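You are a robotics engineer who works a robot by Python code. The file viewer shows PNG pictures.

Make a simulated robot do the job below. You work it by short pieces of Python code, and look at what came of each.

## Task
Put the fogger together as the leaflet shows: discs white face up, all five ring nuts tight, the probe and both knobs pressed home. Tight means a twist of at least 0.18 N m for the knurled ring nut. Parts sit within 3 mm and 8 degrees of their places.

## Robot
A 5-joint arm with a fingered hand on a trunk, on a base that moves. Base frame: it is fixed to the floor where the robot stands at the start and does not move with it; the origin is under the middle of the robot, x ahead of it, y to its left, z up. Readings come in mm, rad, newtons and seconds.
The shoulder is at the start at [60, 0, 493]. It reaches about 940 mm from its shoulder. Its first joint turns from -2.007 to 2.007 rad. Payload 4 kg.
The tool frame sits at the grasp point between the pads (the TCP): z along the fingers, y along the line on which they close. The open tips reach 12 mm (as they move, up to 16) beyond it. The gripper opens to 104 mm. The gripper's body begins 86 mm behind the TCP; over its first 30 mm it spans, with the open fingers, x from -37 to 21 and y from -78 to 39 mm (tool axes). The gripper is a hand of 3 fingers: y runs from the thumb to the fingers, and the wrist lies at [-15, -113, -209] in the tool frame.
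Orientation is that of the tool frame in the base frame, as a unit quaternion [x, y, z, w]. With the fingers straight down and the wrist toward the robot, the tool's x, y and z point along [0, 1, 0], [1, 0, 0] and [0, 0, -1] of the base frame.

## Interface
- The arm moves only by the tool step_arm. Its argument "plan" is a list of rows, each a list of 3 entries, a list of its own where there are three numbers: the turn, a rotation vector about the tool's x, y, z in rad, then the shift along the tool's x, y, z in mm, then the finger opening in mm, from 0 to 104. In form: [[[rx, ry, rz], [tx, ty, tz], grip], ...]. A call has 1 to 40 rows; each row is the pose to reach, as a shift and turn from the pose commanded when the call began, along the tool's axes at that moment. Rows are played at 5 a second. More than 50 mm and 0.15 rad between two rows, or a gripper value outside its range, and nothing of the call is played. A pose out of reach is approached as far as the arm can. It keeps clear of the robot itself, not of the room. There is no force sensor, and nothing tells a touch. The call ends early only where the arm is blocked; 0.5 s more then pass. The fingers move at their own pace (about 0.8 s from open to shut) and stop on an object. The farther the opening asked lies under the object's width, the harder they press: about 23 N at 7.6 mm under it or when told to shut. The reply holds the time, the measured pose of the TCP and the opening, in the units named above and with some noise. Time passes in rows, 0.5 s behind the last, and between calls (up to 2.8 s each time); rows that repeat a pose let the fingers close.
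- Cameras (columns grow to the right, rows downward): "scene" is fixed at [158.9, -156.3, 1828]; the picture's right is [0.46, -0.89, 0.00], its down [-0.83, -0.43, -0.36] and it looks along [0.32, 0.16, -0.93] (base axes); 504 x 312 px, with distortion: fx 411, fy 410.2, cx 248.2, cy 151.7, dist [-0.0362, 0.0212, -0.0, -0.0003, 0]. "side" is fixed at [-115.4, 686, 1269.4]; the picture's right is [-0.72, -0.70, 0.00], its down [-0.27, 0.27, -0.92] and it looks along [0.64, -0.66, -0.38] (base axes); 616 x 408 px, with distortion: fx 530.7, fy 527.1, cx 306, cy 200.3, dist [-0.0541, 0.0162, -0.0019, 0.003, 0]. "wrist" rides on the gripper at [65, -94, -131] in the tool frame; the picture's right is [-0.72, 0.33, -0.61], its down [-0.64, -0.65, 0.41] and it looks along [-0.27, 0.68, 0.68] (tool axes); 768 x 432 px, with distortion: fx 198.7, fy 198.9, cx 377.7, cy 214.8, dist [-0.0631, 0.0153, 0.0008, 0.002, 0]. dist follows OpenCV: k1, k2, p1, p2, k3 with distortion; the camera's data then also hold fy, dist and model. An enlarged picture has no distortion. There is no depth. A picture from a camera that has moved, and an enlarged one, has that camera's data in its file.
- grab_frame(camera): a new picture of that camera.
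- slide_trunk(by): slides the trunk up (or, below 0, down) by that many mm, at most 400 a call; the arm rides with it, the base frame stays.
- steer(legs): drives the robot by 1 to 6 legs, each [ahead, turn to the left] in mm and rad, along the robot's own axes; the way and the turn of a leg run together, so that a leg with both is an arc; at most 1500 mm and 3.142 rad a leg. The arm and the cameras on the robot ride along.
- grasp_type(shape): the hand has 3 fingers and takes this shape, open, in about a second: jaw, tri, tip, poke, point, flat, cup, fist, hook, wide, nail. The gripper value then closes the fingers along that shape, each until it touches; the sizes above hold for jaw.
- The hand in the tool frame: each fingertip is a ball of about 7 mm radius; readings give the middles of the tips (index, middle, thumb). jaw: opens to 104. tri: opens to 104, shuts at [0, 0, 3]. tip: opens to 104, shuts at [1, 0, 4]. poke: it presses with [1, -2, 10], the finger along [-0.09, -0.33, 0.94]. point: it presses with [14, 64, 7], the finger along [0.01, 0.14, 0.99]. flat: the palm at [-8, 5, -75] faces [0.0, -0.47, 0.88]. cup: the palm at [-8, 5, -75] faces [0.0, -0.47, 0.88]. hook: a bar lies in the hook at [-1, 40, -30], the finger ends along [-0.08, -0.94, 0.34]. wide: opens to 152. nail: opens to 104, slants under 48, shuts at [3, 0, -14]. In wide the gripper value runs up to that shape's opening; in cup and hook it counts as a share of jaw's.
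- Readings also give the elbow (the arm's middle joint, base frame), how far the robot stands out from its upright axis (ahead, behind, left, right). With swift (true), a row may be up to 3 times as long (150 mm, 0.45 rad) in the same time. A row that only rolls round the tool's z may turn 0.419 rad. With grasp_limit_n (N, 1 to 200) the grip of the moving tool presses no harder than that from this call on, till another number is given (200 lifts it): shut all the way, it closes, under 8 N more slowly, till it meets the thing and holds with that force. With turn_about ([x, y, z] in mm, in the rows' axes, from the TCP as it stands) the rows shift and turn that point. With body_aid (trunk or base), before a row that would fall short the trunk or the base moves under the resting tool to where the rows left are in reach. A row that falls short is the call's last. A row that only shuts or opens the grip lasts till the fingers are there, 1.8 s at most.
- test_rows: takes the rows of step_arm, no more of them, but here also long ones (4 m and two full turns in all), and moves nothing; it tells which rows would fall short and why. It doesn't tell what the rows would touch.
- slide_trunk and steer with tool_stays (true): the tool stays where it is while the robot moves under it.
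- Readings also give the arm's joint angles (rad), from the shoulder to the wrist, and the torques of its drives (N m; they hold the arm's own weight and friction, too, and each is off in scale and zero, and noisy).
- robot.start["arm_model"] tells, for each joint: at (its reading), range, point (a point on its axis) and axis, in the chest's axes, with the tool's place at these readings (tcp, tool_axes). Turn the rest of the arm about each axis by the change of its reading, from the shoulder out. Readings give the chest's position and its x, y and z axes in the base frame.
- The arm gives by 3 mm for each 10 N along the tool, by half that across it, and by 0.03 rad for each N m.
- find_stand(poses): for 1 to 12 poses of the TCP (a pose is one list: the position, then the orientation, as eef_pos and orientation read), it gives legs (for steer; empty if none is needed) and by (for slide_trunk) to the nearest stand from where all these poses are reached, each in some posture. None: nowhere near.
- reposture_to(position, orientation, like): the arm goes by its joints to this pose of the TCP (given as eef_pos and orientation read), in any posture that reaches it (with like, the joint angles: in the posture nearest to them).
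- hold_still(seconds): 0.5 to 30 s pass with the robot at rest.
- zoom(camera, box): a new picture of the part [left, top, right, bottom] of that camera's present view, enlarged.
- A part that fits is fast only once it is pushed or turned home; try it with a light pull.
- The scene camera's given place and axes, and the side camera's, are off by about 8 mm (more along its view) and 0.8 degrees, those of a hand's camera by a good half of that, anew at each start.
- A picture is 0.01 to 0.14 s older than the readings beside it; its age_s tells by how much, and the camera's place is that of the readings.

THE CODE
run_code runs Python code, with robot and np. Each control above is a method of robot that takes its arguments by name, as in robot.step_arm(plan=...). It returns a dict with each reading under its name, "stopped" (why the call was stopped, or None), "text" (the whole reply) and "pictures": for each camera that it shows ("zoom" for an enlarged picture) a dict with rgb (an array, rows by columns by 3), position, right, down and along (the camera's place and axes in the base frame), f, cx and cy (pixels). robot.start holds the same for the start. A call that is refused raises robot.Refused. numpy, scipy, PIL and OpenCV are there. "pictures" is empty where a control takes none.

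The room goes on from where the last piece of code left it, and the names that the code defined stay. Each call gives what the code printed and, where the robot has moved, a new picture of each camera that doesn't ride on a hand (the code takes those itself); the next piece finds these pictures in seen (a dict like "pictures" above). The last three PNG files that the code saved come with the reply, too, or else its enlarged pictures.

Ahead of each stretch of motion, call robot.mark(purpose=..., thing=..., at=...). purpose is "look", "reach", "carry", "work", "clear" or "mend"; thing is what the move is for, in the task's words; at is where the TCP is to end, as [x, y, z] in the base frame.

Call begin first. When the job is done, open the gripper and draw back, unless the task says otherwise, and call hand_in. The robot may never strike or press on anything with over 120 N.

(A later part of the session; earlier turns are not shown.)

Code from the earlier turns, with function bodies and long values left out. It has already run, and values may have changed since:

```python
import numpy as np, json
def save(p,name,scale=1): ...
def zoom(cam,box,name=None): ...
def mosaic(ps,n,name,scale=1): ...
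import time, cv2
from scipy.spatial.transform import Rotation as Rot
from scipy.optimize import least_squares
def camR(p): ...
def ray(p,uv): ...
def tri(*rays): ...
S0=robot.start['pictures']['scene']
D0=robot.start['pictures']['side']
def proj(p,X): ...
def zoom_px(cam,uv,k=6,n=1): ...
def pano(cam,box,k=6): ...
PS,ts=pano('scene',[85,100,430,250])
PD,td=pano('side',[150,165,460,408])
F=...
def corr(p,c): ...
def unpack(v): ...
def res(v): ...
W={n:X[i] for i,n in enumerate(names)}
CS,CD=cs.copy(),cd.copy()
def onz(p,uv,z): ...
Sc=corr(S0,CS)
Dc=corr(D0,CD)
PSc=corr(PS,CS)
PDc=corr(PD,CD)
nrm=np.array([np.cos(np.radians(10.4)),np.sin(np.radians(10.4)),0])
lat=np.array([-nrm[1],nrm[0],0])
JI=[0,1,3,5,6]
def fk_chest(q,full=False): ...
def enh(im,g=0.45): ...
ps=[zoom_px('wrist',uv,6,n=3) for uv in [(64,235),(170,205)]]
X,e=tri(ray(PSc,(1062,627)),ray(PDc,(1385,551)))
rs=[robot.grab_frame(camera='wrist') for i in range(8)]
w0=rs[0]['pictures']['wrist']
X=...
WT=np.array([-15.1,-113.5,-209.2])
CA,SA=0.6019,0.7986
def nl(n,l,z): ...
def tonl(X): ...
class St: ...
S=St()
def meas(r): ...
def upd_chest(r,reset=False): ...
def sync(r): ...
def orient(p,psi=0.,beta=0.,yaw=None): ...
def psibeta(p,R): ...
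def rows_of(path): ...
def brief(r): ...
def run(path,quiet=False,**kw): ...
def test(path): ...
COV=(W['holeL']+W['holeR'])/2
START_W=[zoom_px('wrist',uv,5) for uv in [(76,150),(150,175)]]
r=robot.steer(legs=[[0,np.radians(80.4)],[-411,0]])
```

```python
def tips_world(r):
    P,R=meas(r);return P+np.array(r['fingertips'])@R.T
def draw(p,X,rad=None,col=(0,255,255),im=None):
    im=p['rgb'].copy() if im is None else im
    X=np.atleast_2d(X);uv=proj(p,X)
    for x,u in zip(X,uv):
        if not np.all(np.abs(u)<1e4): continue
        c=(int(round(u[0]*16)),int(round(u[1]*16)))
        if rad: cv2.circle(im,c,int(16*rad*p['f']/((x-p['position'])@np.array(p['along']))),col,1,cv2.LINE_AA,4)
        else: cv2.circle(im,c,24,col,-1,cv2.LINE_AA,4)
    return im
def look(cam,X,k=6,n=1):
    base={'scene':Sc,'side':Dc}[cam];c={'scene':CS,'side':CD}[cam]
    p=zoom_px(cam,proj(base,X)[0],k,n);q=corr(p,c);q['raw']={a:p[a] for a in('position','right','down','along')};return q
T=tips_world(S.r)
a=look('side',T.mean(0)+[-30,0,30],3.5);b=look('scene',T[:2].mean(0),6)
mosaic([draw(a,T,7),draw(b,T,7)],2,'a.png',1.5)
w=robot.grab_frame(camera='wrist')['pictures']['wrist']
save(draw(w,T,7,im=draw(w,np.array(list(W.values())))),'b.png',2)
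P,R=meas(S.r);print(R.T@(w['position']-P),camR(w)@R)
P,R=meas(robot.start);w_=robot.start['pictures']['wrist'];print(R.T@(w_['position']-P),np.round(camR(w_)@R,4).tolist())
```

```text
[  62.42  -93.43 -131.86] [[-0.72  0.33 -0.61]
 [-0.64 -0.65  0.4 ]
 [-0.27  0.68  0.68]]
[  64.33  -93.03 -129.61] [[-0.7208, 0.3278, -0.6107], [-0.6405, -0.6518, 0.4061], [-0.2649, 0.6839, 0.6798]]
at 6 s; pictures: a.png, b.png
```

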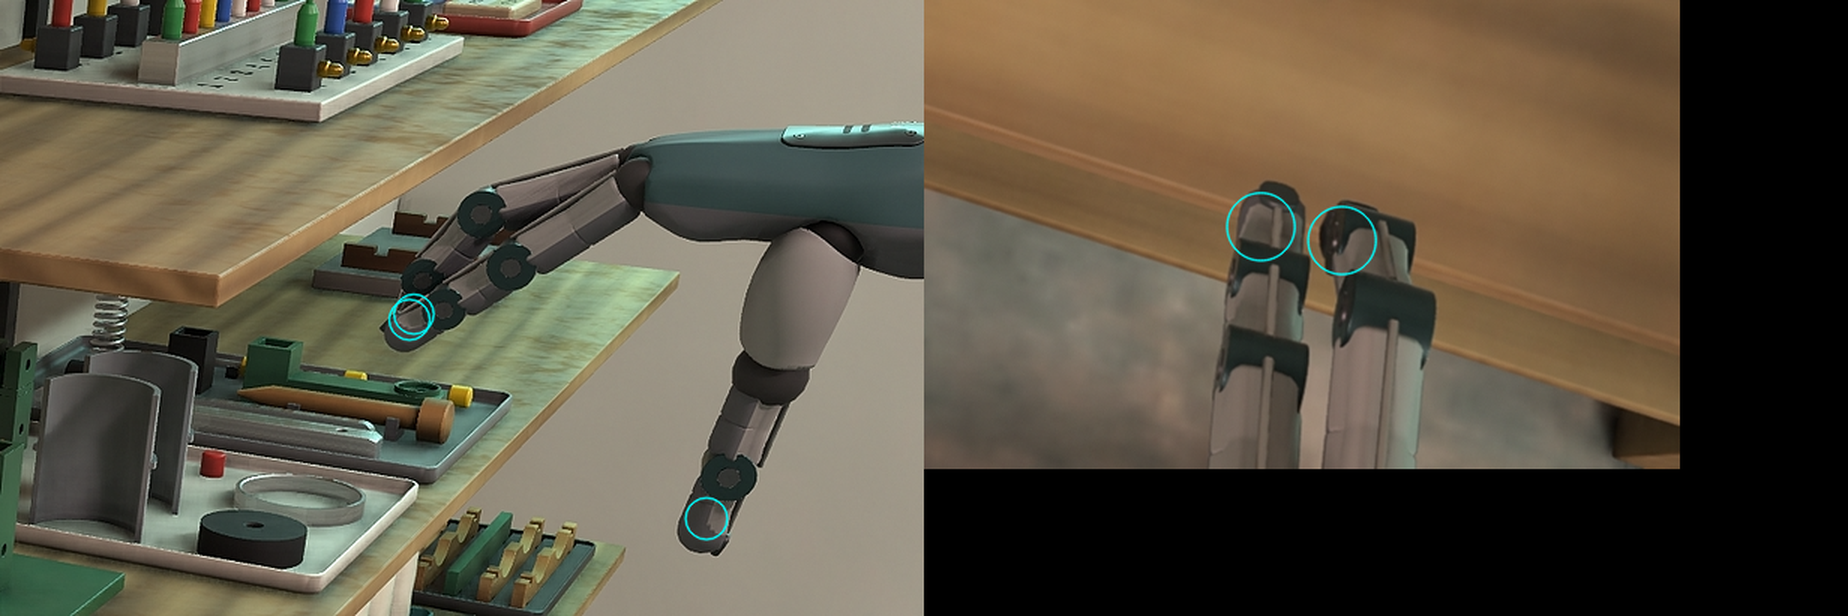

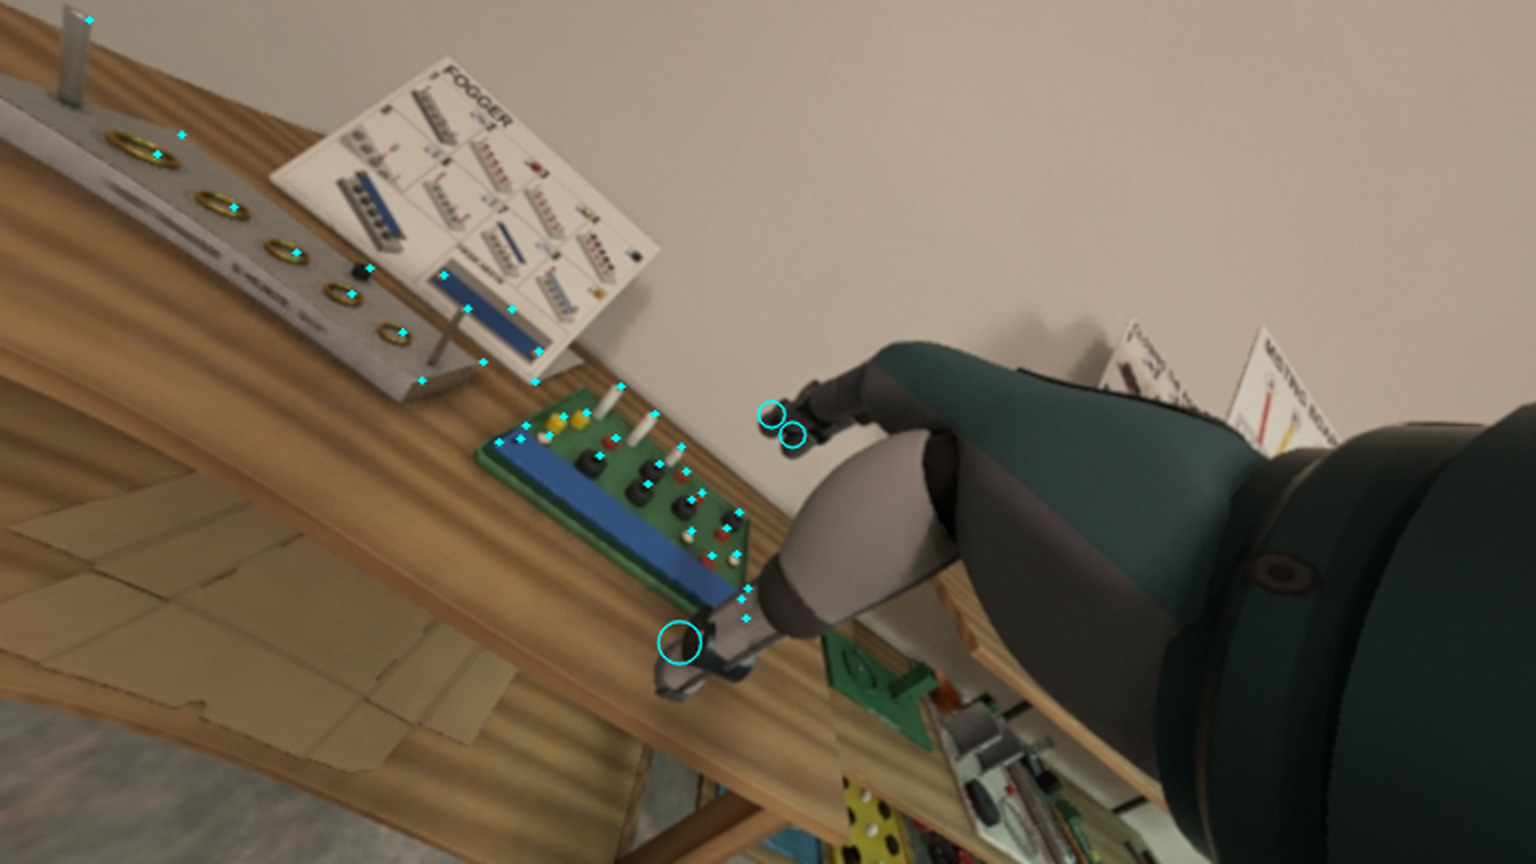

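```python
from scipy.ndimage import map_coordinates,gaussian_filter
def prep(p,sig=1.0):
    if p.get('_sig')!=sig:
        im=np.sqrt(p['rgb'].astype(np.float32))*16
        p['_g']=[(gaussian_filter(im[...,c],sig,order=(0,1)),gaussian_filter(im[...,c],sig,order=(1,0))) for c in range(3)];p['_sig']=sig
    return p['_g']
def gradn(p,uv,nr,sig=1.0):
    g=prep(p,sig);co=[uv[...,1],uv[...,0]];s=0
    for gx,gy in g:
        s=s+(map_coordinates(gx,co,order=1,cval=0)*nr[...,0]+map_coordinates(gy,co,order=1,cval=0)*nr[...,1])**2
    return np.sqrt(s)
# a part: list of contour items; ('c',r,h,vis) circle at height h over the reference (top) ; ('s',r,h0,h1) silhouette lines
def contour(items,C,cam,axis=None,N=48):
    C=np.array(C,float);ax=np.array([0,0,1.]) if axis is None else np.array(axis)/np.linalg.norm(axis)
    v=np.array(cam)-C;e1=v-ax*(v@ax);D=np.linalg.norm(e1);e1/=D;e2=np.cross(ax,e1)
    P=[];T=[];I=[]
    for k,it in enumerate(items):
        r=it[1];a0=np.arccos(min(r/D,1))
        if it[0]=='c':
            vis=it[3]
            if vis=='all': t=np.linspace(0,2*np.pi,N,endpoint=False)
            elif vis=='front': t=np.linspace(-a0,a0,N//2)*0.95
            elif vis=='back': t=np.pi+np.linspace(-1,1,N//2)*(np.pi-a0)
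            else: t=np.radians(np.linspace(vis[0],vis[1],N//3))
            P.append(C+ax*it[2]+r*(np.outer(np.cos(t),e1)+np.outer(np.sin(t),e2)));T.append(-np.outer(np.sin(t),e1)+np.outer(np.cos(t),e2));I+=[k]*len(t)
        else:
            for sg in(1,-1):
                h=np.linspace(it[2],it[3],N//6)
                P.append(C+np.outer(h,ax)+r*(np.cos(a0)*e1+sg*np.sin(a0)*e2));T.append(np.tile(ax*sg,(len(h),1)));I+=[k]*len(h)
    return np.vstack(P),np.vstack(T),np.array(I)
def uvn(p,P,T):
    uv=proj(p,P);t=proj(p,P+0.05*T)-uv;t/=np.linalg.norm(t,axis=1)[:,None]+1e-12
    return uv,np.c_[t[:,1],-t[:,0]]
def coarse(p,items,C,rng=12,axis=None,step=1.0,cap=8):
    P,T,I=contour(items,C,p['position'],axis);uv,nr=uvn(p,P,T)
    g=np.arange(-rng,rng+.1,step);sh=np.stack(np.meshgrid(g,g),-1).reshape(-1,2)
    sc=np.minimum(gradn(p,uv[None]+sh[:,None],nr[None],1.3),cap).mean(1)
    return sh[sc.argmax()],sc.max()
def edges(p,uv,nr,w=3,sig=1.0):
    s=np.arange(-w,w+.01,0.25)
    g=gradn(p,uv[:,None]+s[None,:,None]*nr[:,None],nr[:,None],sig)
    k=(g*np.exp(-0.5*(s/(w*1.0))**2)).argmax(1)
    i=np.arange(len(k))
    for _ in range(8):
        kp=np.minimum(k+1,len(s)-1);km=np.maximum(k-1,0)
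        k=np.where(g[i,kp]>g[i,k],kp,np.where(g[i,km]>g[i,k],km,k))
    ok=(k>0)&(k<len(s)-1);k=np.clip(k,1,len(s)-2)
    a,b,c=g[i,k-1],g[i,k],g[i,k+1];d=0.5*(a-c)/np.minimum(a-2*b+c,-1e-6)
    off=s[k]+0.25*np.clip(d,-1,1)
    return uv+off[:,None]*nr,np.where(ok,np.clip((b-1.0)/4,0,1),0)
def fit2d(p,items,C,rng=12,axis=None,w=3):
    sh,sc=coarse(p,items,C,rng,axis,step=1 if rng<=20 else 1.5) if rng else (np.zeros(2),0)
    P,T,I=contour(items,C,p['position'],axis);uv,nr=uvn(p,P,T)
    for it in range(3):
        e,wt=edges(p,uv+sh,nr,w)
        s=least_squares(lambda d:wt*((uv+d-e)*nr).sum(1),sh,loss='cauchy',f_scale=0.7);sh=s.x
    rr=((uv+sh-e)*nr).sum(1)
    return proj(p,C)[0]+sh,float(np.mean((wt>0.3)&(abs(rr)<1.2))),uv+sh
def crop(p,im,C,half,scale):
    u=proj(p,C)[0];M=np.array([[scale,0,half*scale-u[0]*scale],[0,scale,half*scale-u[1]*scale]])
    return cv2.warpAffine(im,M,(int(2*half*scale),)*2,flags=cv2.INTER_CUBIC),M
def overlay(p,C,uvs,half=50,scale=3,g=0.75):
    im,M=crop(p,enh(p['rgb'],g),C,half,scale)
    for u in uvs:
        q=M@np.r_[u,1]
        if np.all(np.abs(q)<1e4): cv2.circle(im,(int(q[0]*16),int(q[1]*16)),14,(0,255,255),-1,cv2.LINE_AA,4)
    return im
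def cyl(r,h,ri=None,ch=0):
    it=[('c',r,0,'all'),('c',r,-h,'front'),('s',r,-1.5,-h+1.5)]
    if ri: it.append(('c',ri,0,'all'))
    return it
MOD={'seal':cyl(12.3,9.8,10.05),'disc':[('c',7.6,0,'all'),('c',9.4,-0.3,'back'),('c',9.4,-8.5,'front'),('s',9.4,-1.5,-7)],'nut':[('c',7.9,0,'all'),('c',18.8,0,'back'),('c',18.8,-20,'front'),('s',18.8,-2,-18)],
'ring':[('c',15.1,-0.6,'back'),('c',12.85,-0.6,(-70,70)),('c',15.1,-6.3,'front')],'sp':[('c',8.9,0,'back'),('c',4.5,0,'all'),('s',8.9,-3,-55),('c',8.9,-60,'front')],'knob':[('c',10.6,-1,'back'),('s',10.9,-3,-15),('c',10.9,-17.5,'front')],
'sock':cyl(8,15,4.1),'post':[('c',3.7,-0.5,'back'),('s',3.9,-3,-60)],'probe':[('s',7.8,-4,-28),('c',7.8,-31,'front'),('c',6,-0.5,(130,230))],'hole':[('c',4.8,0,'all')]}
def kind(n): return n.rstrip('12345LR')
ims=[]
for n in['seal1','disc1','nut1','ring3','sp1','knob1','sock','postR','probe','holeL']:
    for p in(PSc,PDc):
        u,q,uvs=fit2d(p,MOD[kind(n)],W[n],3);print(n,u-proj(p,W[n])[0],round(q,2))
        hf={'nut1':65,'ring3':70,'sp1':90,'postR':70,'probe':60}.get(n,45)
        ims.append(overlay(p,W[n]-[0,0,{'sp1':30,'probe':15,'postR':15}.get(n,6)],uvs,hf,180/hf))
mosaic(ims,4,'a.png')
```

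```text
seal1 [-0.22 -0.18] 0.79
seal1 [-0.53 -0.28] 0.74
disc1 [-0.34 -0.16] 0.75
disc1 [-0.19 -0.92] 0.77
nut1 [-0.21  0.15] 0.71
nut1 [-0.68 -0.06] 0.71
ring3 [-0.94 -0.69] 1.0
ring3 [-0.78 -2.81] 1.0
sp1 [-0.44  0.47] 0.9
sp1 [-0.78  0.12] 0.78
knob1 [ 1.21 -0.85] 1.0
knob1 [-0.41 -2.48] 0.89
sock [-1.27 -0.18] 0.74
sock [-1.23  1.87] 0.61
postR [-0.83 -2.27] 0.78
postR [-0.94 -2.14] 0.93
probe [ 2.79 -1.44] 0.98
probe [-0.55 -1.75] 0.61
holeL [-1.   -0.16] 0.6
holeL [-0.08 -1.22] 1.0
at 6 s; pictures: a.png
```

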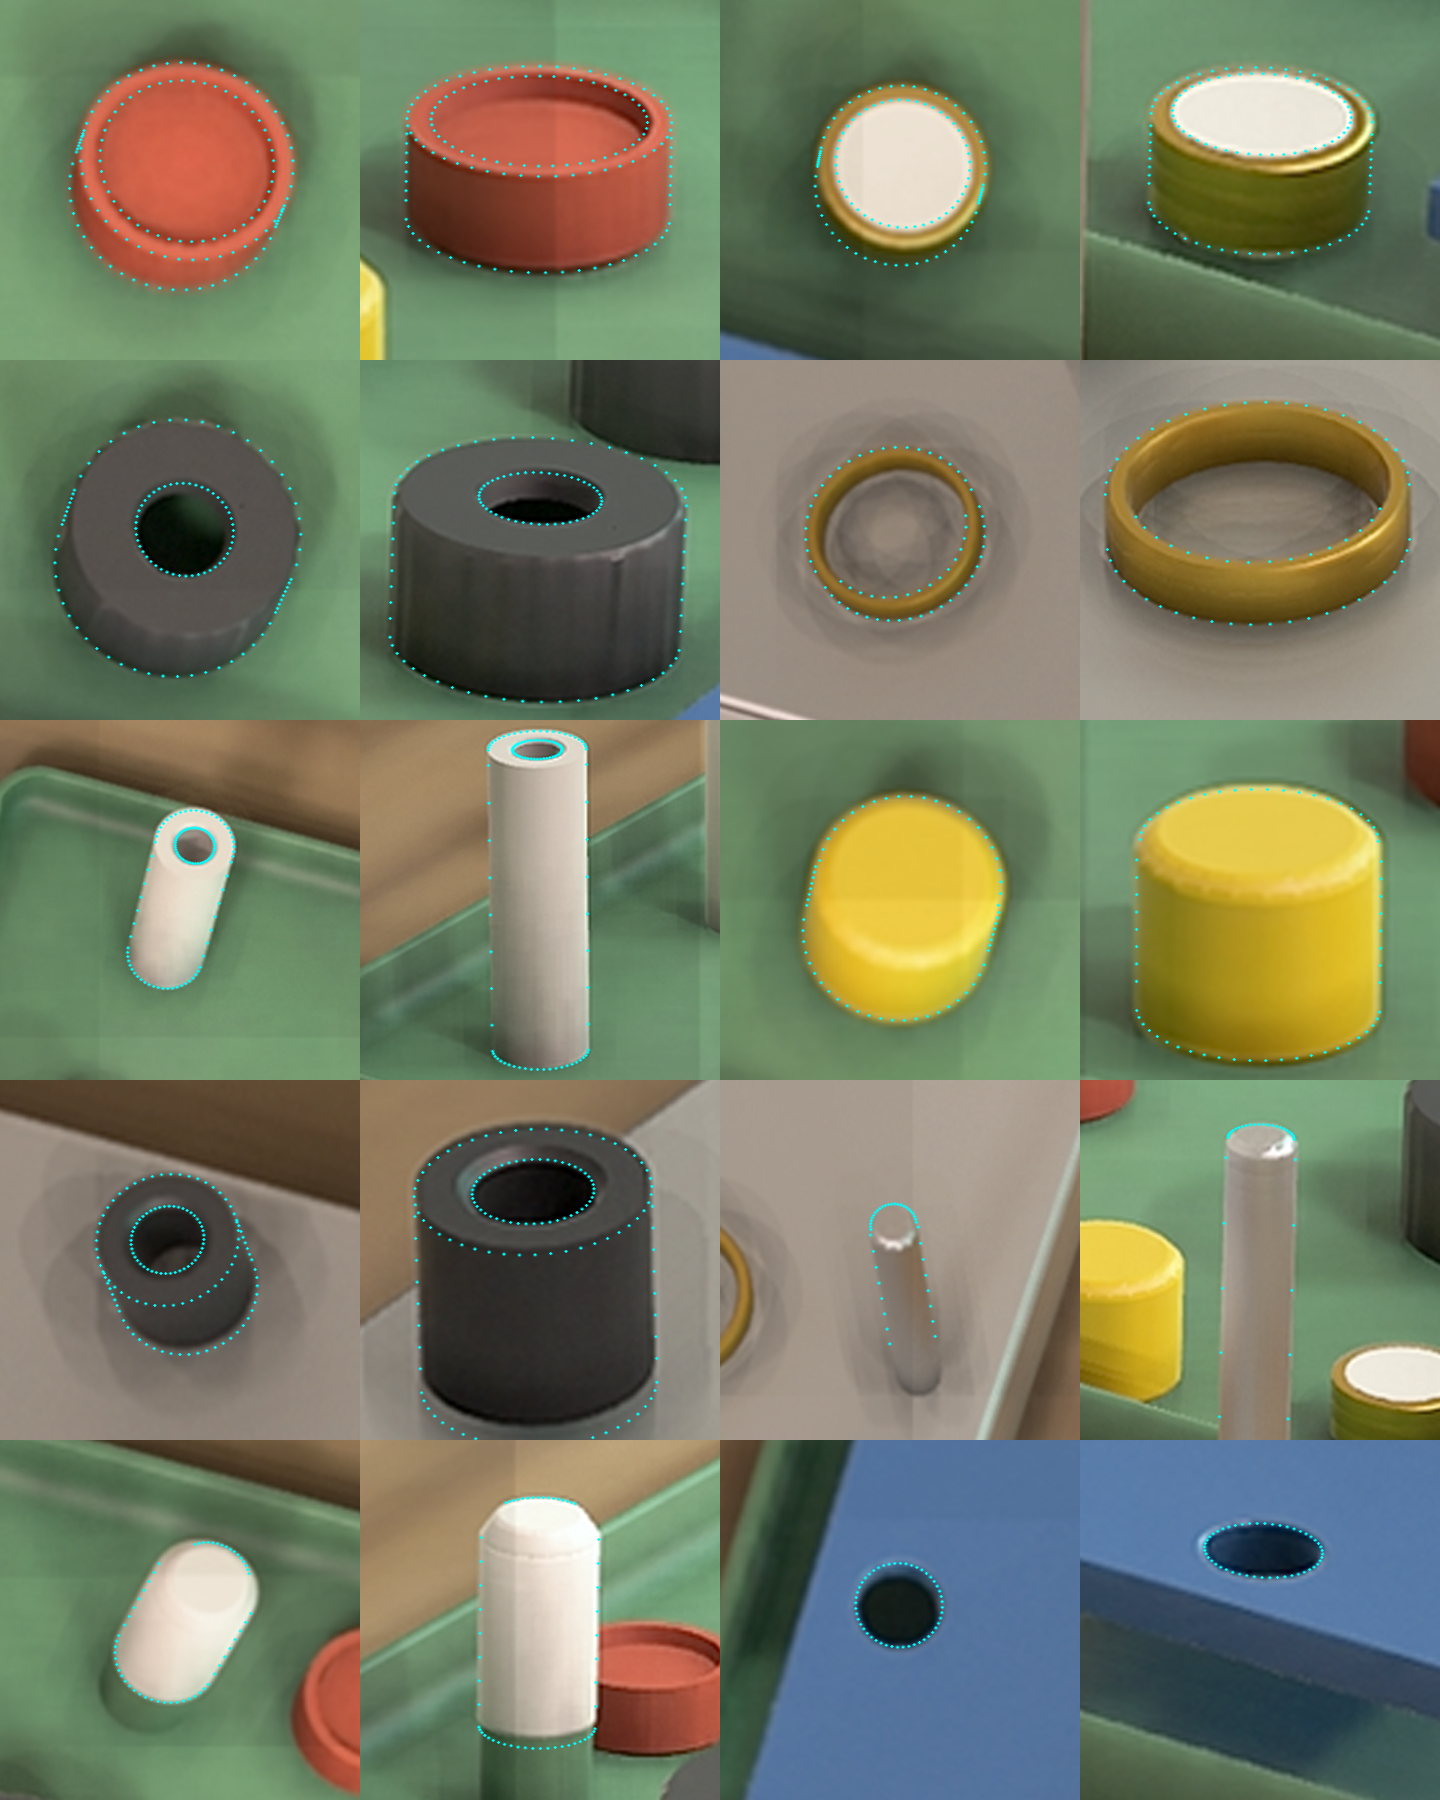

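```python
MOD['sock']=[('c',8,0,'back'),('c',8,-13.6,'front'),('s',8,-1.5,-12),('c',4.1,-0.8,(-70,70))]
MOD['probe']=[('s',7.9,-4,-28),('c',7.9,-30,'front'),('c',6,-0.3,(130,230))]
MOD['knob']=[('c',10.6,-1,'back'),('s',11,-3,-15),('c',11,-17.5,'front')]
HE=np.zeros(6);OBS=[];FR={}
def corrw(p,h=None,d=None):
    h=HE if h is None else h
    raw=p.get('raw',p);q=dict(p);q['raw']={a:raw[a] for a in('position','right','down','along')}
    R=camR(raw);pos=np.array(raw['position'])+R.T@h[3:];R=Rot.from_rotvec(h[:3]).as_matrix()@R
    if d is not None: R=R@Rot.from_rotvec(d[:3]).as_matrix().T;pos=pos+d[3:]
    q['right'],q['down'],q['along']=R;q['position']=pos;return q
def slim(p):
    raw=p.get('raw',p);q={a:np.array(raw[a],float) for a in('position','right','down','along')};q.update(f=p['f'],cx=p['cx'],cy=p['cy']);return q
FE=[n for n in W if kind(n) in MOD]
for n in FE:
    for cam,p,praw in(('scene',PSc,PS),('side',PDc,PD)):
        u,q,uvs=fit2d(p,MOD[kind(n)],W[n],3)
        OBS.append(dict(cam=cam,p=slim(praw),n=n,uv=u,fr=cam,s=0.5 if kind(n) in('seal','disc','nut','ring','sp') else 1.0))
for n in ['l1','l2','l3','l4']:
    OBS.append(dict(cam='scene',p=slim(PS),n=n,uv=np.array(F[n][0])-0.5,fr='scene',s=1.0));OBS.append(dict(cam='side',p=slim(PD),n=n,uv=np.array(F[n][1])-0.5,fr='side',s=1.0))
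def wframe():
    return corrw(robot.grab_frame(camera='wrist')['pictures']['wrist'])
def wlook(X,wf,k=6,n=1):
    return corrw(zoom_px('wrist',proj(wf,X)[0],k,n))
wf=wframe()
Z1=[wlook(W['nut3'],wf,5),wlook(W['ring5'],wf,5),wlook(W['ring2'],wf,5)]
mosaic([draw(p,np.array([W[n] for n in FE])) for p in Z1+[corrw(p) for p in START_W]],2,'a.png')
```

```text
at 6 s; pictures: a.png
```

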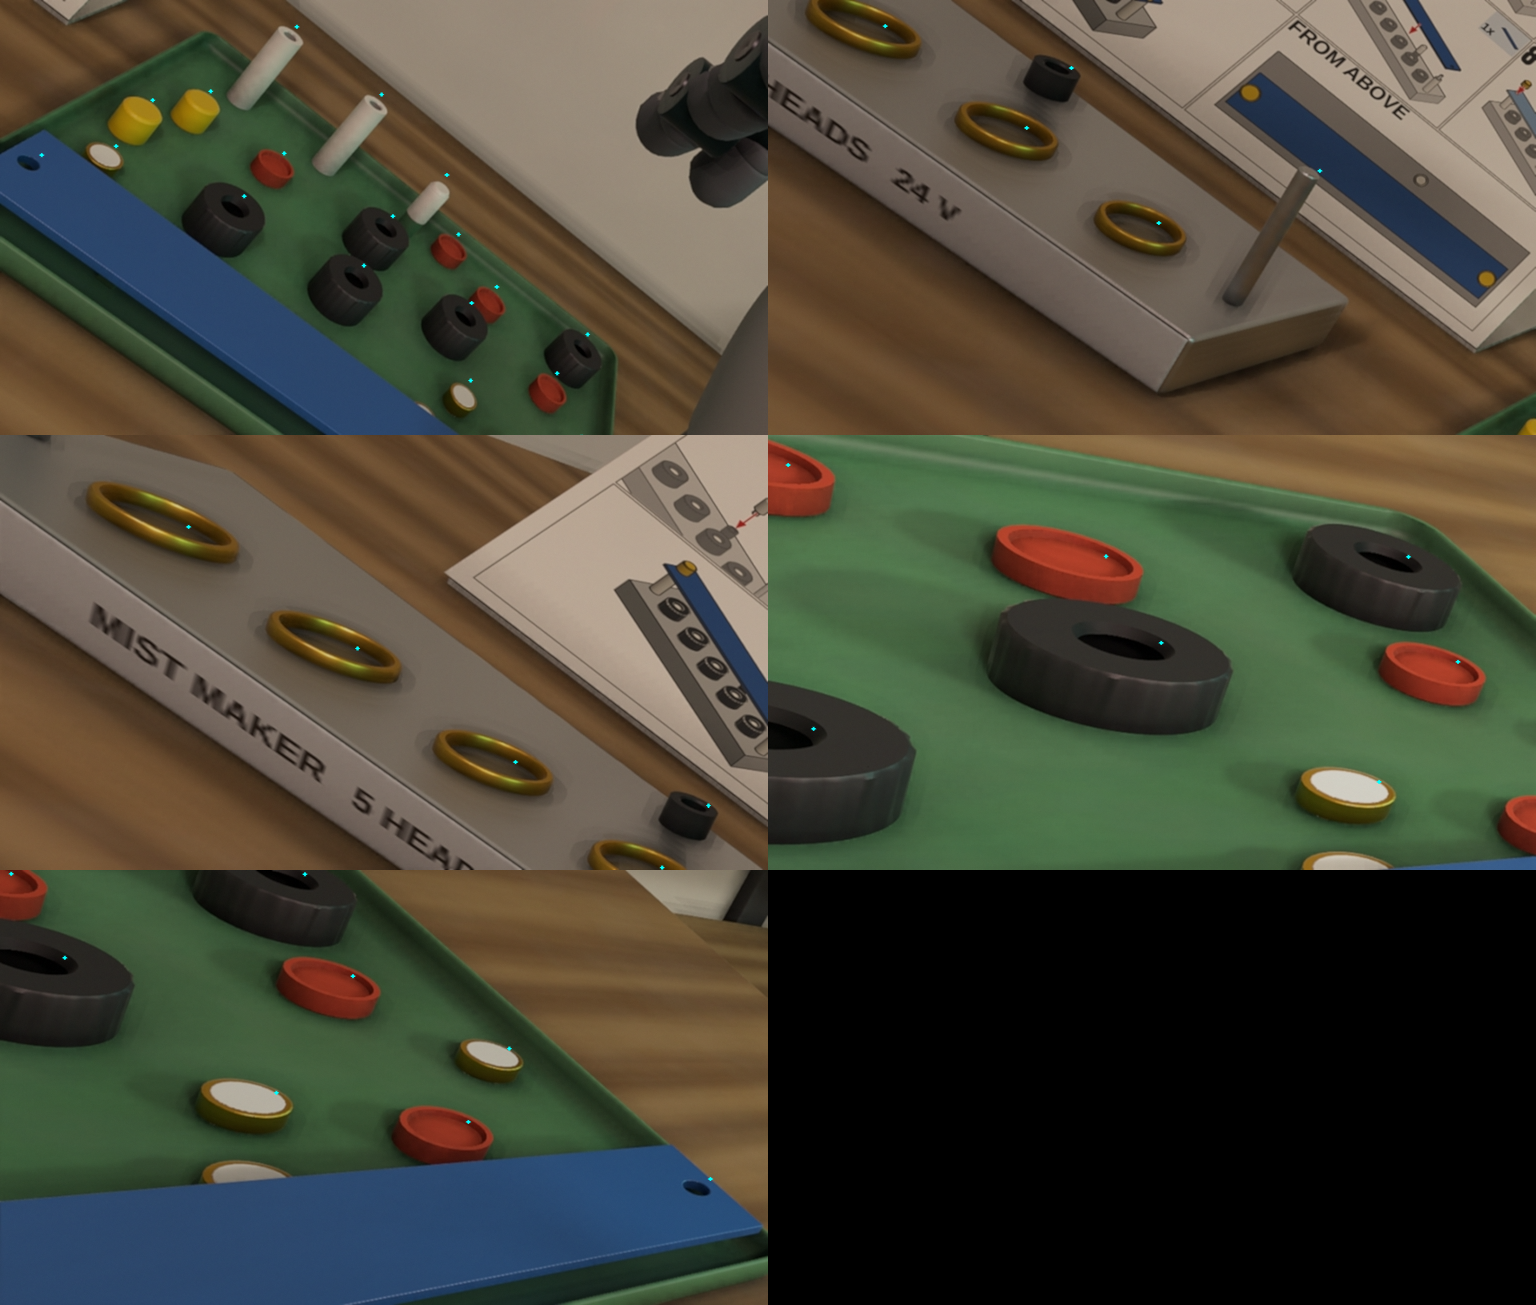

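```python
from scipy.sparse import lil_matrix
GRP=lambda n: kind(n) if kind(n) in MOD else n
def addobs(p,fr,names,rng=8,qmin=0.6,s=0.7,show=None,cam='wrist'):
    H_,W_=p['rgb'].shape[:2];k=0
    for n in names:
        if (W[n]-p['position'])@p['along']<20: continue
        u0=proj(p,W[n])[0]
        if not(25<u0[0]<W_-25 and 20<u0[1]<H_-25): continue
        u,q,uvs=fit2d(p,MOD[kind(n)],W[n],rng)
        if q>=qmin:
            OBS.append(dict(cam=cam,p=slim(p),n=n,uv=u,fr=fr,s=s));k+=1
            if show is not None:
                for a in uvs: cv2.circle(show,(int(a[0]*16),int(a[1]*16)),10,(0,255,255),-1,cv2.LINE_AA,4)
    return k
def bundle(sp=0.7,sr=0.001,verbose=True):
    global CS,CD,HE,Sc,Dc,PSc,PDc,FR
    ns=sorted({o['n'] for o in OBS});gs=sorted({GRP(n) for n in ns});frs=sorted({o['fr'] for o in OBS if o['cam']=='wrist'})
    ni={n:i for i,n in enumerate(ns)};gi=np.array([gs.index(GRP(n)) for n in ns])
    blocks={}
    for o in OBS: blocks.setdefault((o['cam'],o['fr'],round(o['p']['cx'],1),round(o['p']['cy'],1)),[]).append(o)
    B=[(k[0],k[1],v[0]['p'],np.array([ni[o['n']] for o in v]),np.array([o['uv'] for o in v]),np.array([o['s'] for o in v])) for k,v in blocks.items()]
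    a=18+2*len(ns);b=a+len(gs)
    def un(v): return v[:6],v[6:12],v[12:18],np.c_[v[18:a].reshape(-1,2),v[a:b][gi]],v[b:].reshape(-1,6)
    def f(v,det=False):
        cs,cd,he,X,D=un(v);r=[]
        for cam,fr,p,idx,uv,s in B:
            q=corr(p,cs) if cam=='scene' else corr(p,cd) if cam=='side' else corrw(p,he,D[frs.index(fr)])
            r.append(((proj(q,X[idx])-uv)/s[:,None]).ravel())
        if det: return r
        r=np.concatenate(r);r=np.sign(r)*np.sqrt(2*4*(np.sqrt(1+r*r/4)-1))
        return np.concatenate([r,cs[:3]/.009,cs[3:]/8,cd[:3]/.009,cd[3:]/8,he[:3]/.006,he[3:]/4.5,(D[:,:3]/sr).ravel(),(D[:,3:]/sp).ravel()])
    v0=np.r_[CS,CD,HE,np.array([W[n][:2] for n in ns]).ravel(),[np.mean([W[n][2] for n in ns if GRP(n)==g]) for g in gs],np.array([FR.get(k,np.zeros(6)) for k in frs]).ravel()]
    sc=np.r_[np.tile([.001]*3+[1]*3,3),np.ones(b-18),np.tile([.001]*3+[1]*3,len(frs))]
    s=least_squares(lambda u:f(u*sc),v0/sc,max_nfev=15,diff_step=None)
    CS,CD,HE,X,D=un(s.x*sc);FR=dict(zip(frs,D))
    for n in ns: W[n]=X[ni[n]]
    Sc=corr(S0,CS);Dc=corr(D0,CD);PSc=corr(PS,CS);PDc=corr(PD,CD)
    k=[1e3,1e3,1e3,1,1,1];sd=np.sqrt(np.diag(np.linalg.inv(s.jac.T@s.jac)))
    print('CS',CS*k,'CD',CD*k,'HE',HE*k,'sdHE',sd[12:18],'sd z',sd[a:b].mean().round(2),'sd xy',sd[18:a].mean().round(2))
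    if verbose:
        rr=f(s.x*sc,True)
        for fr in ['scene','side']+frs:
            x=np.concatenate([r for r,bk in zip(rr,B) if bk[1]==fr]);print(fr,len(x)//2,'rms',np.sqrt(np.mean(x**2)).round(2),FR[fr]*k if fr in FR else '')
    print({g:round(float(z),1) for g,z in zip(gs,(s.x*sc)[a:b])})
man=[(Z1[0],'w1',{'disc1':(105,155),'holeL':(28,163),'sp1':(290,36),'sp2':(376,105),'nut1':(235,205),'disc2':(462,396),'nut5':(580,346)}),(Z1[1],'w1',{'ring5':(374,224),'ring4':(240,127),'postR':(541,173)}),(Z1[2],'w1',{'ring1':(163,83),'ring2':(334,208)}),
(START_W[0],'w0',{'nut4':(357,206),'nut5':(620,122),'disc2':(581,351)}),(START_W[1],'w0',{'disc3':(492,184),'holeR':(697,318),'disc2':(247,227)})]
n0=len(OBS)
for p,fr,d in man:
    for n,uv in d.items(): OBS.append(dict(cam='wrist',p=slim(p),n=n,uv=np.array(uv,float),fr=fr,s=2.))
bundle()
del OBS[n0:]
ims=[]
for p,fr in [(z,'w1') for z in Z1]+[(z,'w0') for z in START_W]:
    q=corrw(p,None,FR[fr]);im=q['rgb'].copy();print(addobs(q,fr,FE,5,0.65,0.8,im));ims.append(im)
bundle();mosaic(ims,2,'a.png')
```

```text
CS [ 8.34 -2.44 -4.85  0.18  3.18  7.16] CD [ 1.74  4.69 -0.24  2.31 -1.71 -5.43] HE [-8.93 -4.78  3.9  -0.7  -2.02  5.28] sdHE [3.86 3.65 2.54 2.81 2.96 1.8 ] sd z 5.16 sd xy 2.78
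scene 32 rms 0.33 
side 32 rms 0.28 
w0 6 rms 0.49 [-0.12  0.29  0.09 -0.05 -0.11 -0.2 ]
w1 12 rms 0.47 [ 0.21 -0.2   0.01  0.03  0.1   0.18]
{'disc': 769.3, 'hole': 781.1, 'knob': 778.5, 'l1': 795.2, 'l2': 815.9, 'l3': 795.5, 'l4': 761.2, 'nut': 780.4, 'post': 870.9, 'probe': 804.2, 'ring': 799.2, 'seal': 770.6, 'sock': 806.9, 'sp': 820.0}
15
5
4
4
5
CS [ 7.34 -1.88 -5.86  0.45  5.16  7.47] CD [ 1.26  4.42 -1.39  3.56 -1.61 -5.69] HE [-11.07  -4.96   5.7   -0.97  -2.32   5.44] sdHE [3.06 3.1  1.78 2.67 2.8  1.5 ] sd z 4.91 sd xy 2.64
scene 32 rms 0.38 
side 32 rms 0.35 
w0 9 rms 0.34 [-0.31  0.05 -0.21 -0.04 -0.14 -0.14]
w1 24 rms 1.17 [-0.04 -0.01  0.37  0.01  0.11  0.13]
{'disc': 770.5, 'hole': 782.2, 'knob': 779.5, 'l1': 796.3, 'l2': 817.0, 'l3': 796.6, 'l4': 762.3, 'nut': 781.5, 'post': 871.5, 'probe': 805.2, 'ring': 800.3, 'seal': 771.8, 'sock': 808.1, 'sp': 821.1}
at 6 s; pictures: a.png
```

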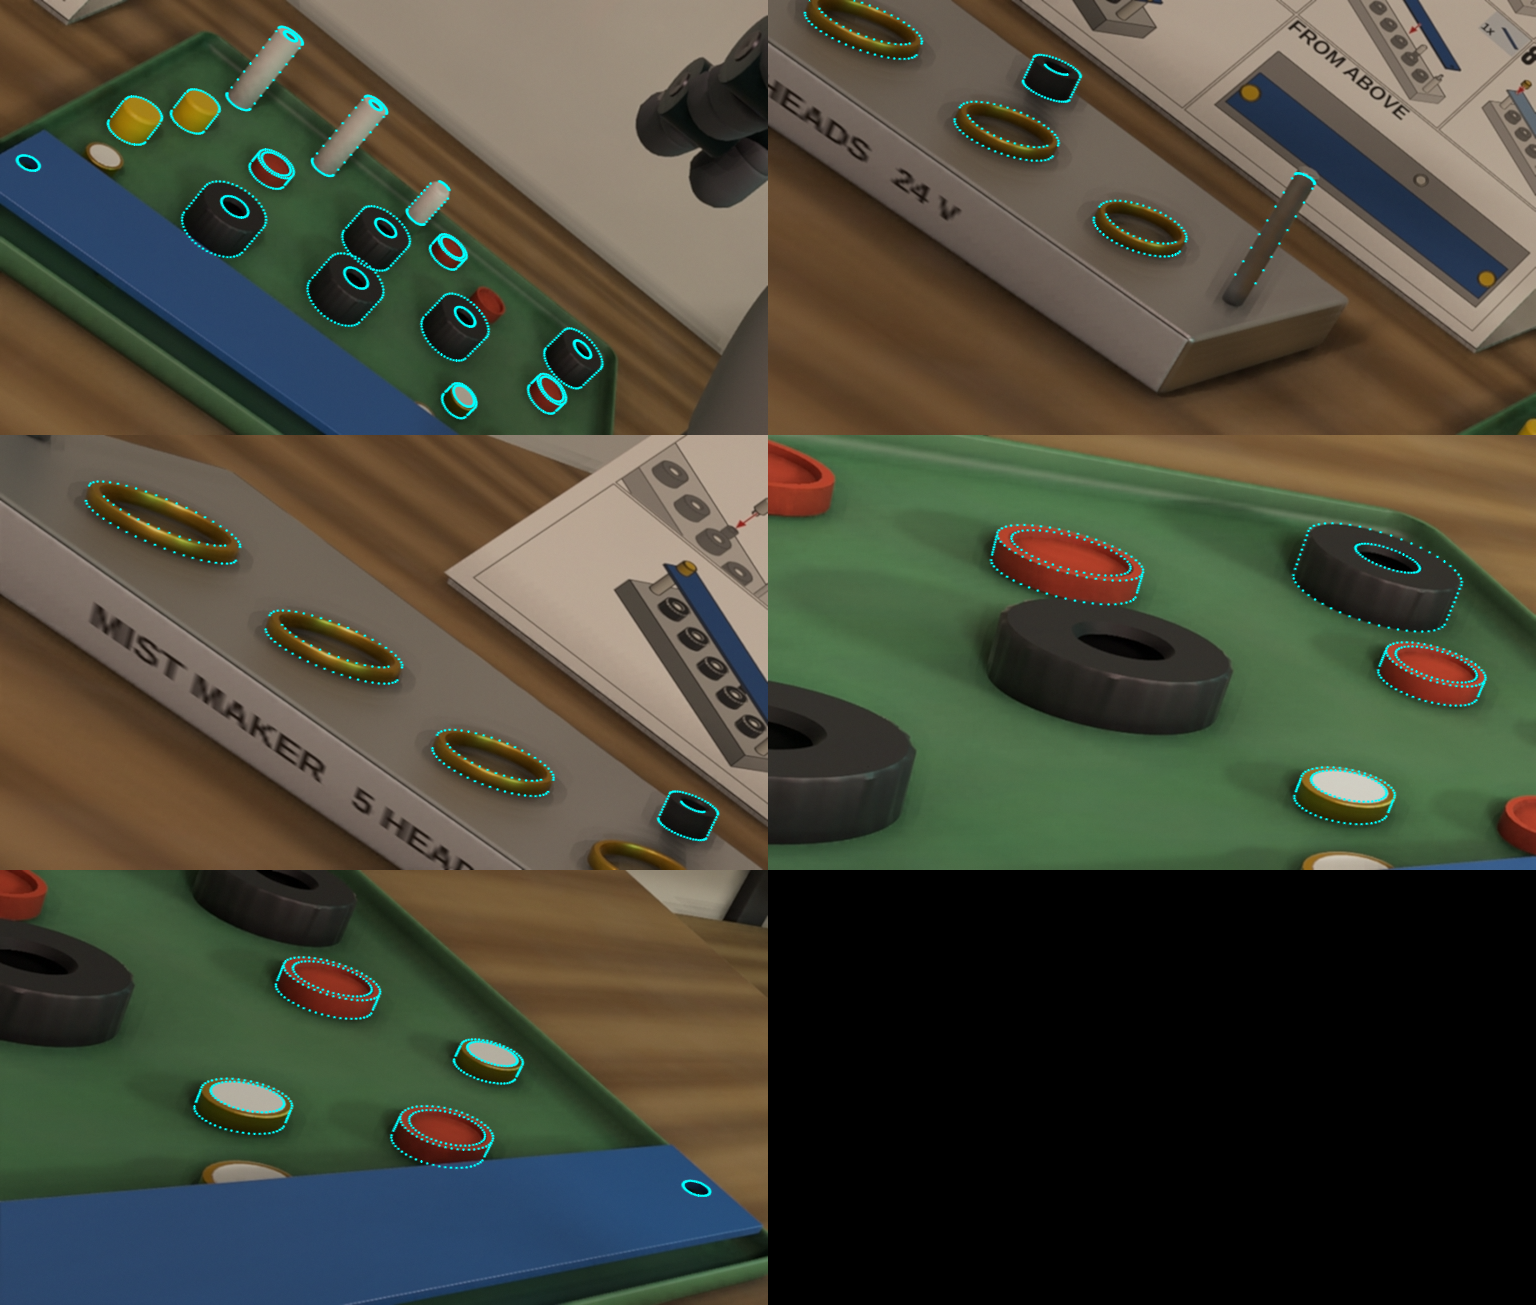

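```python
OBS[:]=[o for o in OBS if not(o['fr']=='w1' and o['n']=='postR')]
def ik(p,R,shz=None):
    Rc=Rot.from_rotvec([0,0,S.head]).as_matrix();C=S.sh-Rc@[60,0,0]
    if shz: C[2]=shz
    pc,Rr=Rc.T@(p-C),Rc.T@R
    def f(q):
        a,b=fk_chest(q);return np.r_[a-pc,200*Rot.from_matrix(b.T@Rr).as_rotvec()]
    s=least_squares(f,[-np.arctan2(pc[1],pc[0]-60),0.4,1.5,0.5,0]);return s.x,np.linalg.norm(s.fun)
def spline(pts,rad=40):
    # polyline with rounded corners, densely sampled; columns: x,y,z + extras
    pts=[np.array(p,float) for p in pts];out=[pts[0]]
    rads=rad if isinstance(rad,(list,tuple)) else [rad]*len(pts)
    for i in range(1,len(pts)-1):
        a,b,c=pts[i-1:i+2];la=np.linalg.norm((b-a)[:3]);lc=np.linalg.norm((c-b)[:3]);r=rads[i-1]
        fa=min(r/max(la,1e-6),0.5 if i>1 else 0.6);fc=min(r/max(lc,1e-6),0.5 if i<len(pts)-2 else 0.6)
        A,C=b+(a-b)*fa,b+(c-b)*fc
        for t in np.linspace(0,1,16): out.append((1-t)**2*A+2*t*(1-t)*b+t*t*C)
    out.append(pts[-1]);out=np.array(out)
    dense=[out[0]]
    for a,b in zip(out[:-1],out[1:]):
        n=max(1,int(np.linalg.norm((b-a)[:3])/2),int(np.abs((b-a)[3:5]).max()/0.005))
        for t in np.arange(1,n+1)/n: dense.append(a+(b-a)*t)
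    return np.array(dense)
def plan(wps,vmax=44,acc=14,rad=40,wmax=0.12,v0=0,v1=0):
    # wps: (p, psi, beta, grip); starts from the commanded pose
    ps,be=psibeta(S.P,S.R)
    D=spline([np.r_[S.P,ps,be,S.grip]]+[np.r_[w[0],w[1],w[2],w[3]] for w in wps],rad)
    Rs=Rot.from_matrix([orient(d[:3],d[3],d[4]) for d in D])
    ds=np.maximum(np.linalg.norm(np.diff(D[:,:3],axis=0),axis=1),(Rs[:-1].inv()*Rs[1:]).magnitude()*vmax/wmax)
    s=np.r_[0,np.cumsum(ds+1e-9)];L=s[-1]
    ss=np.linspace(0,L,400);v=np.minimum(vmax,np.minimum(np.sqrt(v0**2+2*acc*ss),np.sqrt(v1**2+2*acc*(L-ss))))
    t=np.r_[0,np.cumsum(np.diff(ss)/np.maximum((v[1:]+v[:-1])/2,1e-6))];n=max(1,int(np.ceil(t[-1]-0.2)))
    path=[]
    for k in range(1,n+1):
        sk=np.interp(t[-1]*k/n,t,ss);d=np.array([np.interp(sk,s,D[:,j]) for j in range(6)])
        path.append((d[:3],orient(d[:3],d[3],d[4]),float(np.clip(d[5],0,104))))
    return path
COV=(W['holeL']+W['holeR'])/2;print(tonl(COV))
tgt=nl(318,tonl(COV)[1],880)
path=plan([(tgt,0,0,74)])
print(len(path),[ik(p,R)[0] for p,R,g in path[::2]+path[-1:]],ik(*path[-1][:2],893))
r=test(path)
if 'short' not in r['text'] or 'none' in r['text'].split('\n')[0]:
    r=run(path)
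```

```text
[ 426.1  -313.07  782.16]
8 [array([ 1.17, -0.3 ,  0.86,  1.45,  0.04]), array([ 1.19, -0.22,  0.87,  1.49,  0.03]), array([ 1.21, -0.03,  0.81,  1.57,  0.01]), array([1.22, 0.12, 0.71, 1.65, 0.  ]), array([1.22, 0.14, 0.69, 1.66, 0.  ])] (array([ 1.22, -0.12,  2.21,  0.4 ,  0.  ]), np.float64(6.775954099016231e-05))
every row is in reach
fingertips at the last pose, as now bent (base frame): [[425.0, -235.0, 877.0], [429.0, -251.0, 876.0], [312.0, -263.0, 878.0]]
t 8.1 stop None tcp [ 370.1 -251.6  879.8] nl [ 318.6  -314.28  879.8 ] dP [ 0.81 -1.08 -0.2 ] dR [-1.54  1.27  0.49] w 68.0 tips [[5.4, 40.8, 3.4], [-11.1, 41.7, 3.9], [0.1, -40.2, 3.3]] q [1.225, 0.143, 0.691, 1.662, -0.003] tq [-0.22, -6.66, -7.14, -0.53, 0.03] chest [-65.8, -406.5, 492.7]
{"joints allow a turn about the tool's z of": [0.0, 0.0]}
at 8 s; pictures: scene, side
```

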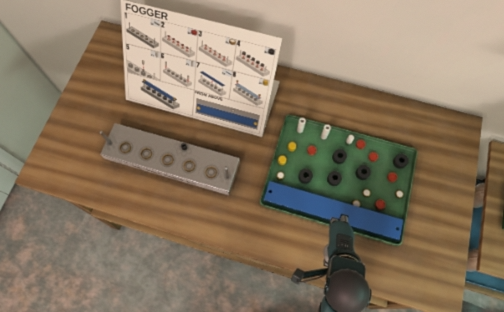

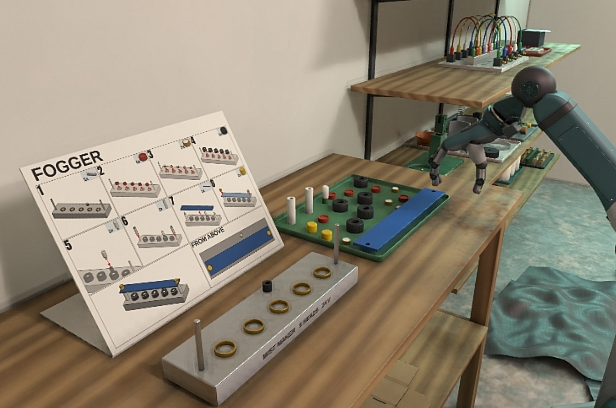

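```python
TC=np.array([65.,-94,-131]);RC=camR(robot.start['pictures']['wrist'])@meas(robot.start)[1]
def calib_frame(fr,names,k=5,rng=14,s=0.9,qmin=0.6,name='a.png'):
    wf=wframe();todo=[n for n in names if (W[n]-wf['position'])@wf['along']>20 and 15<proj(wf,W[n])[0][0]<753 and 12<proj(wf,W[n])[0][1]<420]
    ims=[];ps=[]
    while todo:
        p=wlook(W[todo[0]],wf,k);H_,W_=p['rgb'].shape[:2]
        ins=[n for n in todo if 50<proj(p,W[n])[0][0]<W_-50 and 45<proj(p,W[n])[0][1]<H_-45]
        im=p['rgb'].copy();addobs(p,fr,ins,rng,qmin,s,im);ims.append(im);ps.append(p)
        todo=[n for n in todo[1:] if n not in ins]
    if name: mosaic(ims,3 if len(ims)>6 else 2,name,0.8 if len(ims)>6 else 1)
    return wf,ps
wf,ps=calib_frame('w2',['nut1','nut4','nut3','holeL','knob1','ring5','ring4','sock','ring3','disc2','seal1','seal2','seal3','seal4','disc1','nut2','nut5','knob2','sp1','sp2'])
bundle()
print('cam',wf['raw']['position'],'cmd',S.P+S.R@TC)
T=tips_world(S.r);a=look('side',T.mean(0)+[-30,0,50],2.6)
wf=wframe();b=wlook(T.mean(0),wf,2.6)
mosaic([draw(a,T,7),draw(b,T,7)],2,'b.png',1.3)
r=robot.slide_trunk(by=400,tool_stays=True);brief(r)
wf=wframe();print('cam',wf['raw']['position'])
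```

```text
CS [ 8.54 -2.13 -8.9   0.92  3.99  5.82] CD [ 1.73  4.94 -4.39  7.72 -3.95 -3.7 ] HE [-11.2   -8.06   3.95  -1.23  -2.68   5.56] sdHE [2.4  2.04 1.61 1.46 1.63 1.37] sd z 2.11 sd xy 1.82
scene 32 rms 0.32 
side 32 rms 0.3 
w0 9 rms 0.24 [-0.21 -0.09 -0.17 -0.01 -0.03  0.06]
w1 23 rms 0.17 [ 0.37 -0.2  -0.2   0.02  0.05  0.25]
w2 11 rms 0.21 [-0.27  0.13  0.63 -0.07 -0.02 -0.33]
{'disc': 773.6, 'hole': 785.2, 'knob': 782.5, 'l1': 799.3, 'l2': 819.9, 'l3': 799.5, 'l4': 765.4, 'nut': 784.5, 'post': 874.6, 'probe': 808.1, 'ring': 803.3, 'seal': 774.8, 'sock': 811.0, 'sp': 823.9}
cam [ 264.7 -205.5 1012.5] cmd [ 264.74 -204.36 1011.  ]
t 14.6 stop None tcp [ 368.7 -251.1  879.6] nl [ 317.31 -313.53  879.6 ] dP [-0.59 -0.58 -0.4 ] dR [-1.54  1.27  0.49] w 69.9 tips [[5.8, 44.3, 4.8], [-11.9, 44.4, 4.5], [-0.9, -43.6, 2.1]] q [1.223, -0.117, 2.215, 0.4, -0.003] tq [-0.33, -5.28, -10.78, -0.42, 0.03] chest [-66.3, -406.7, 893.2]
cam [ 264.1 -205.3 1012. ]
at 15 s; pictures: scene, side, a.png, b.png
```

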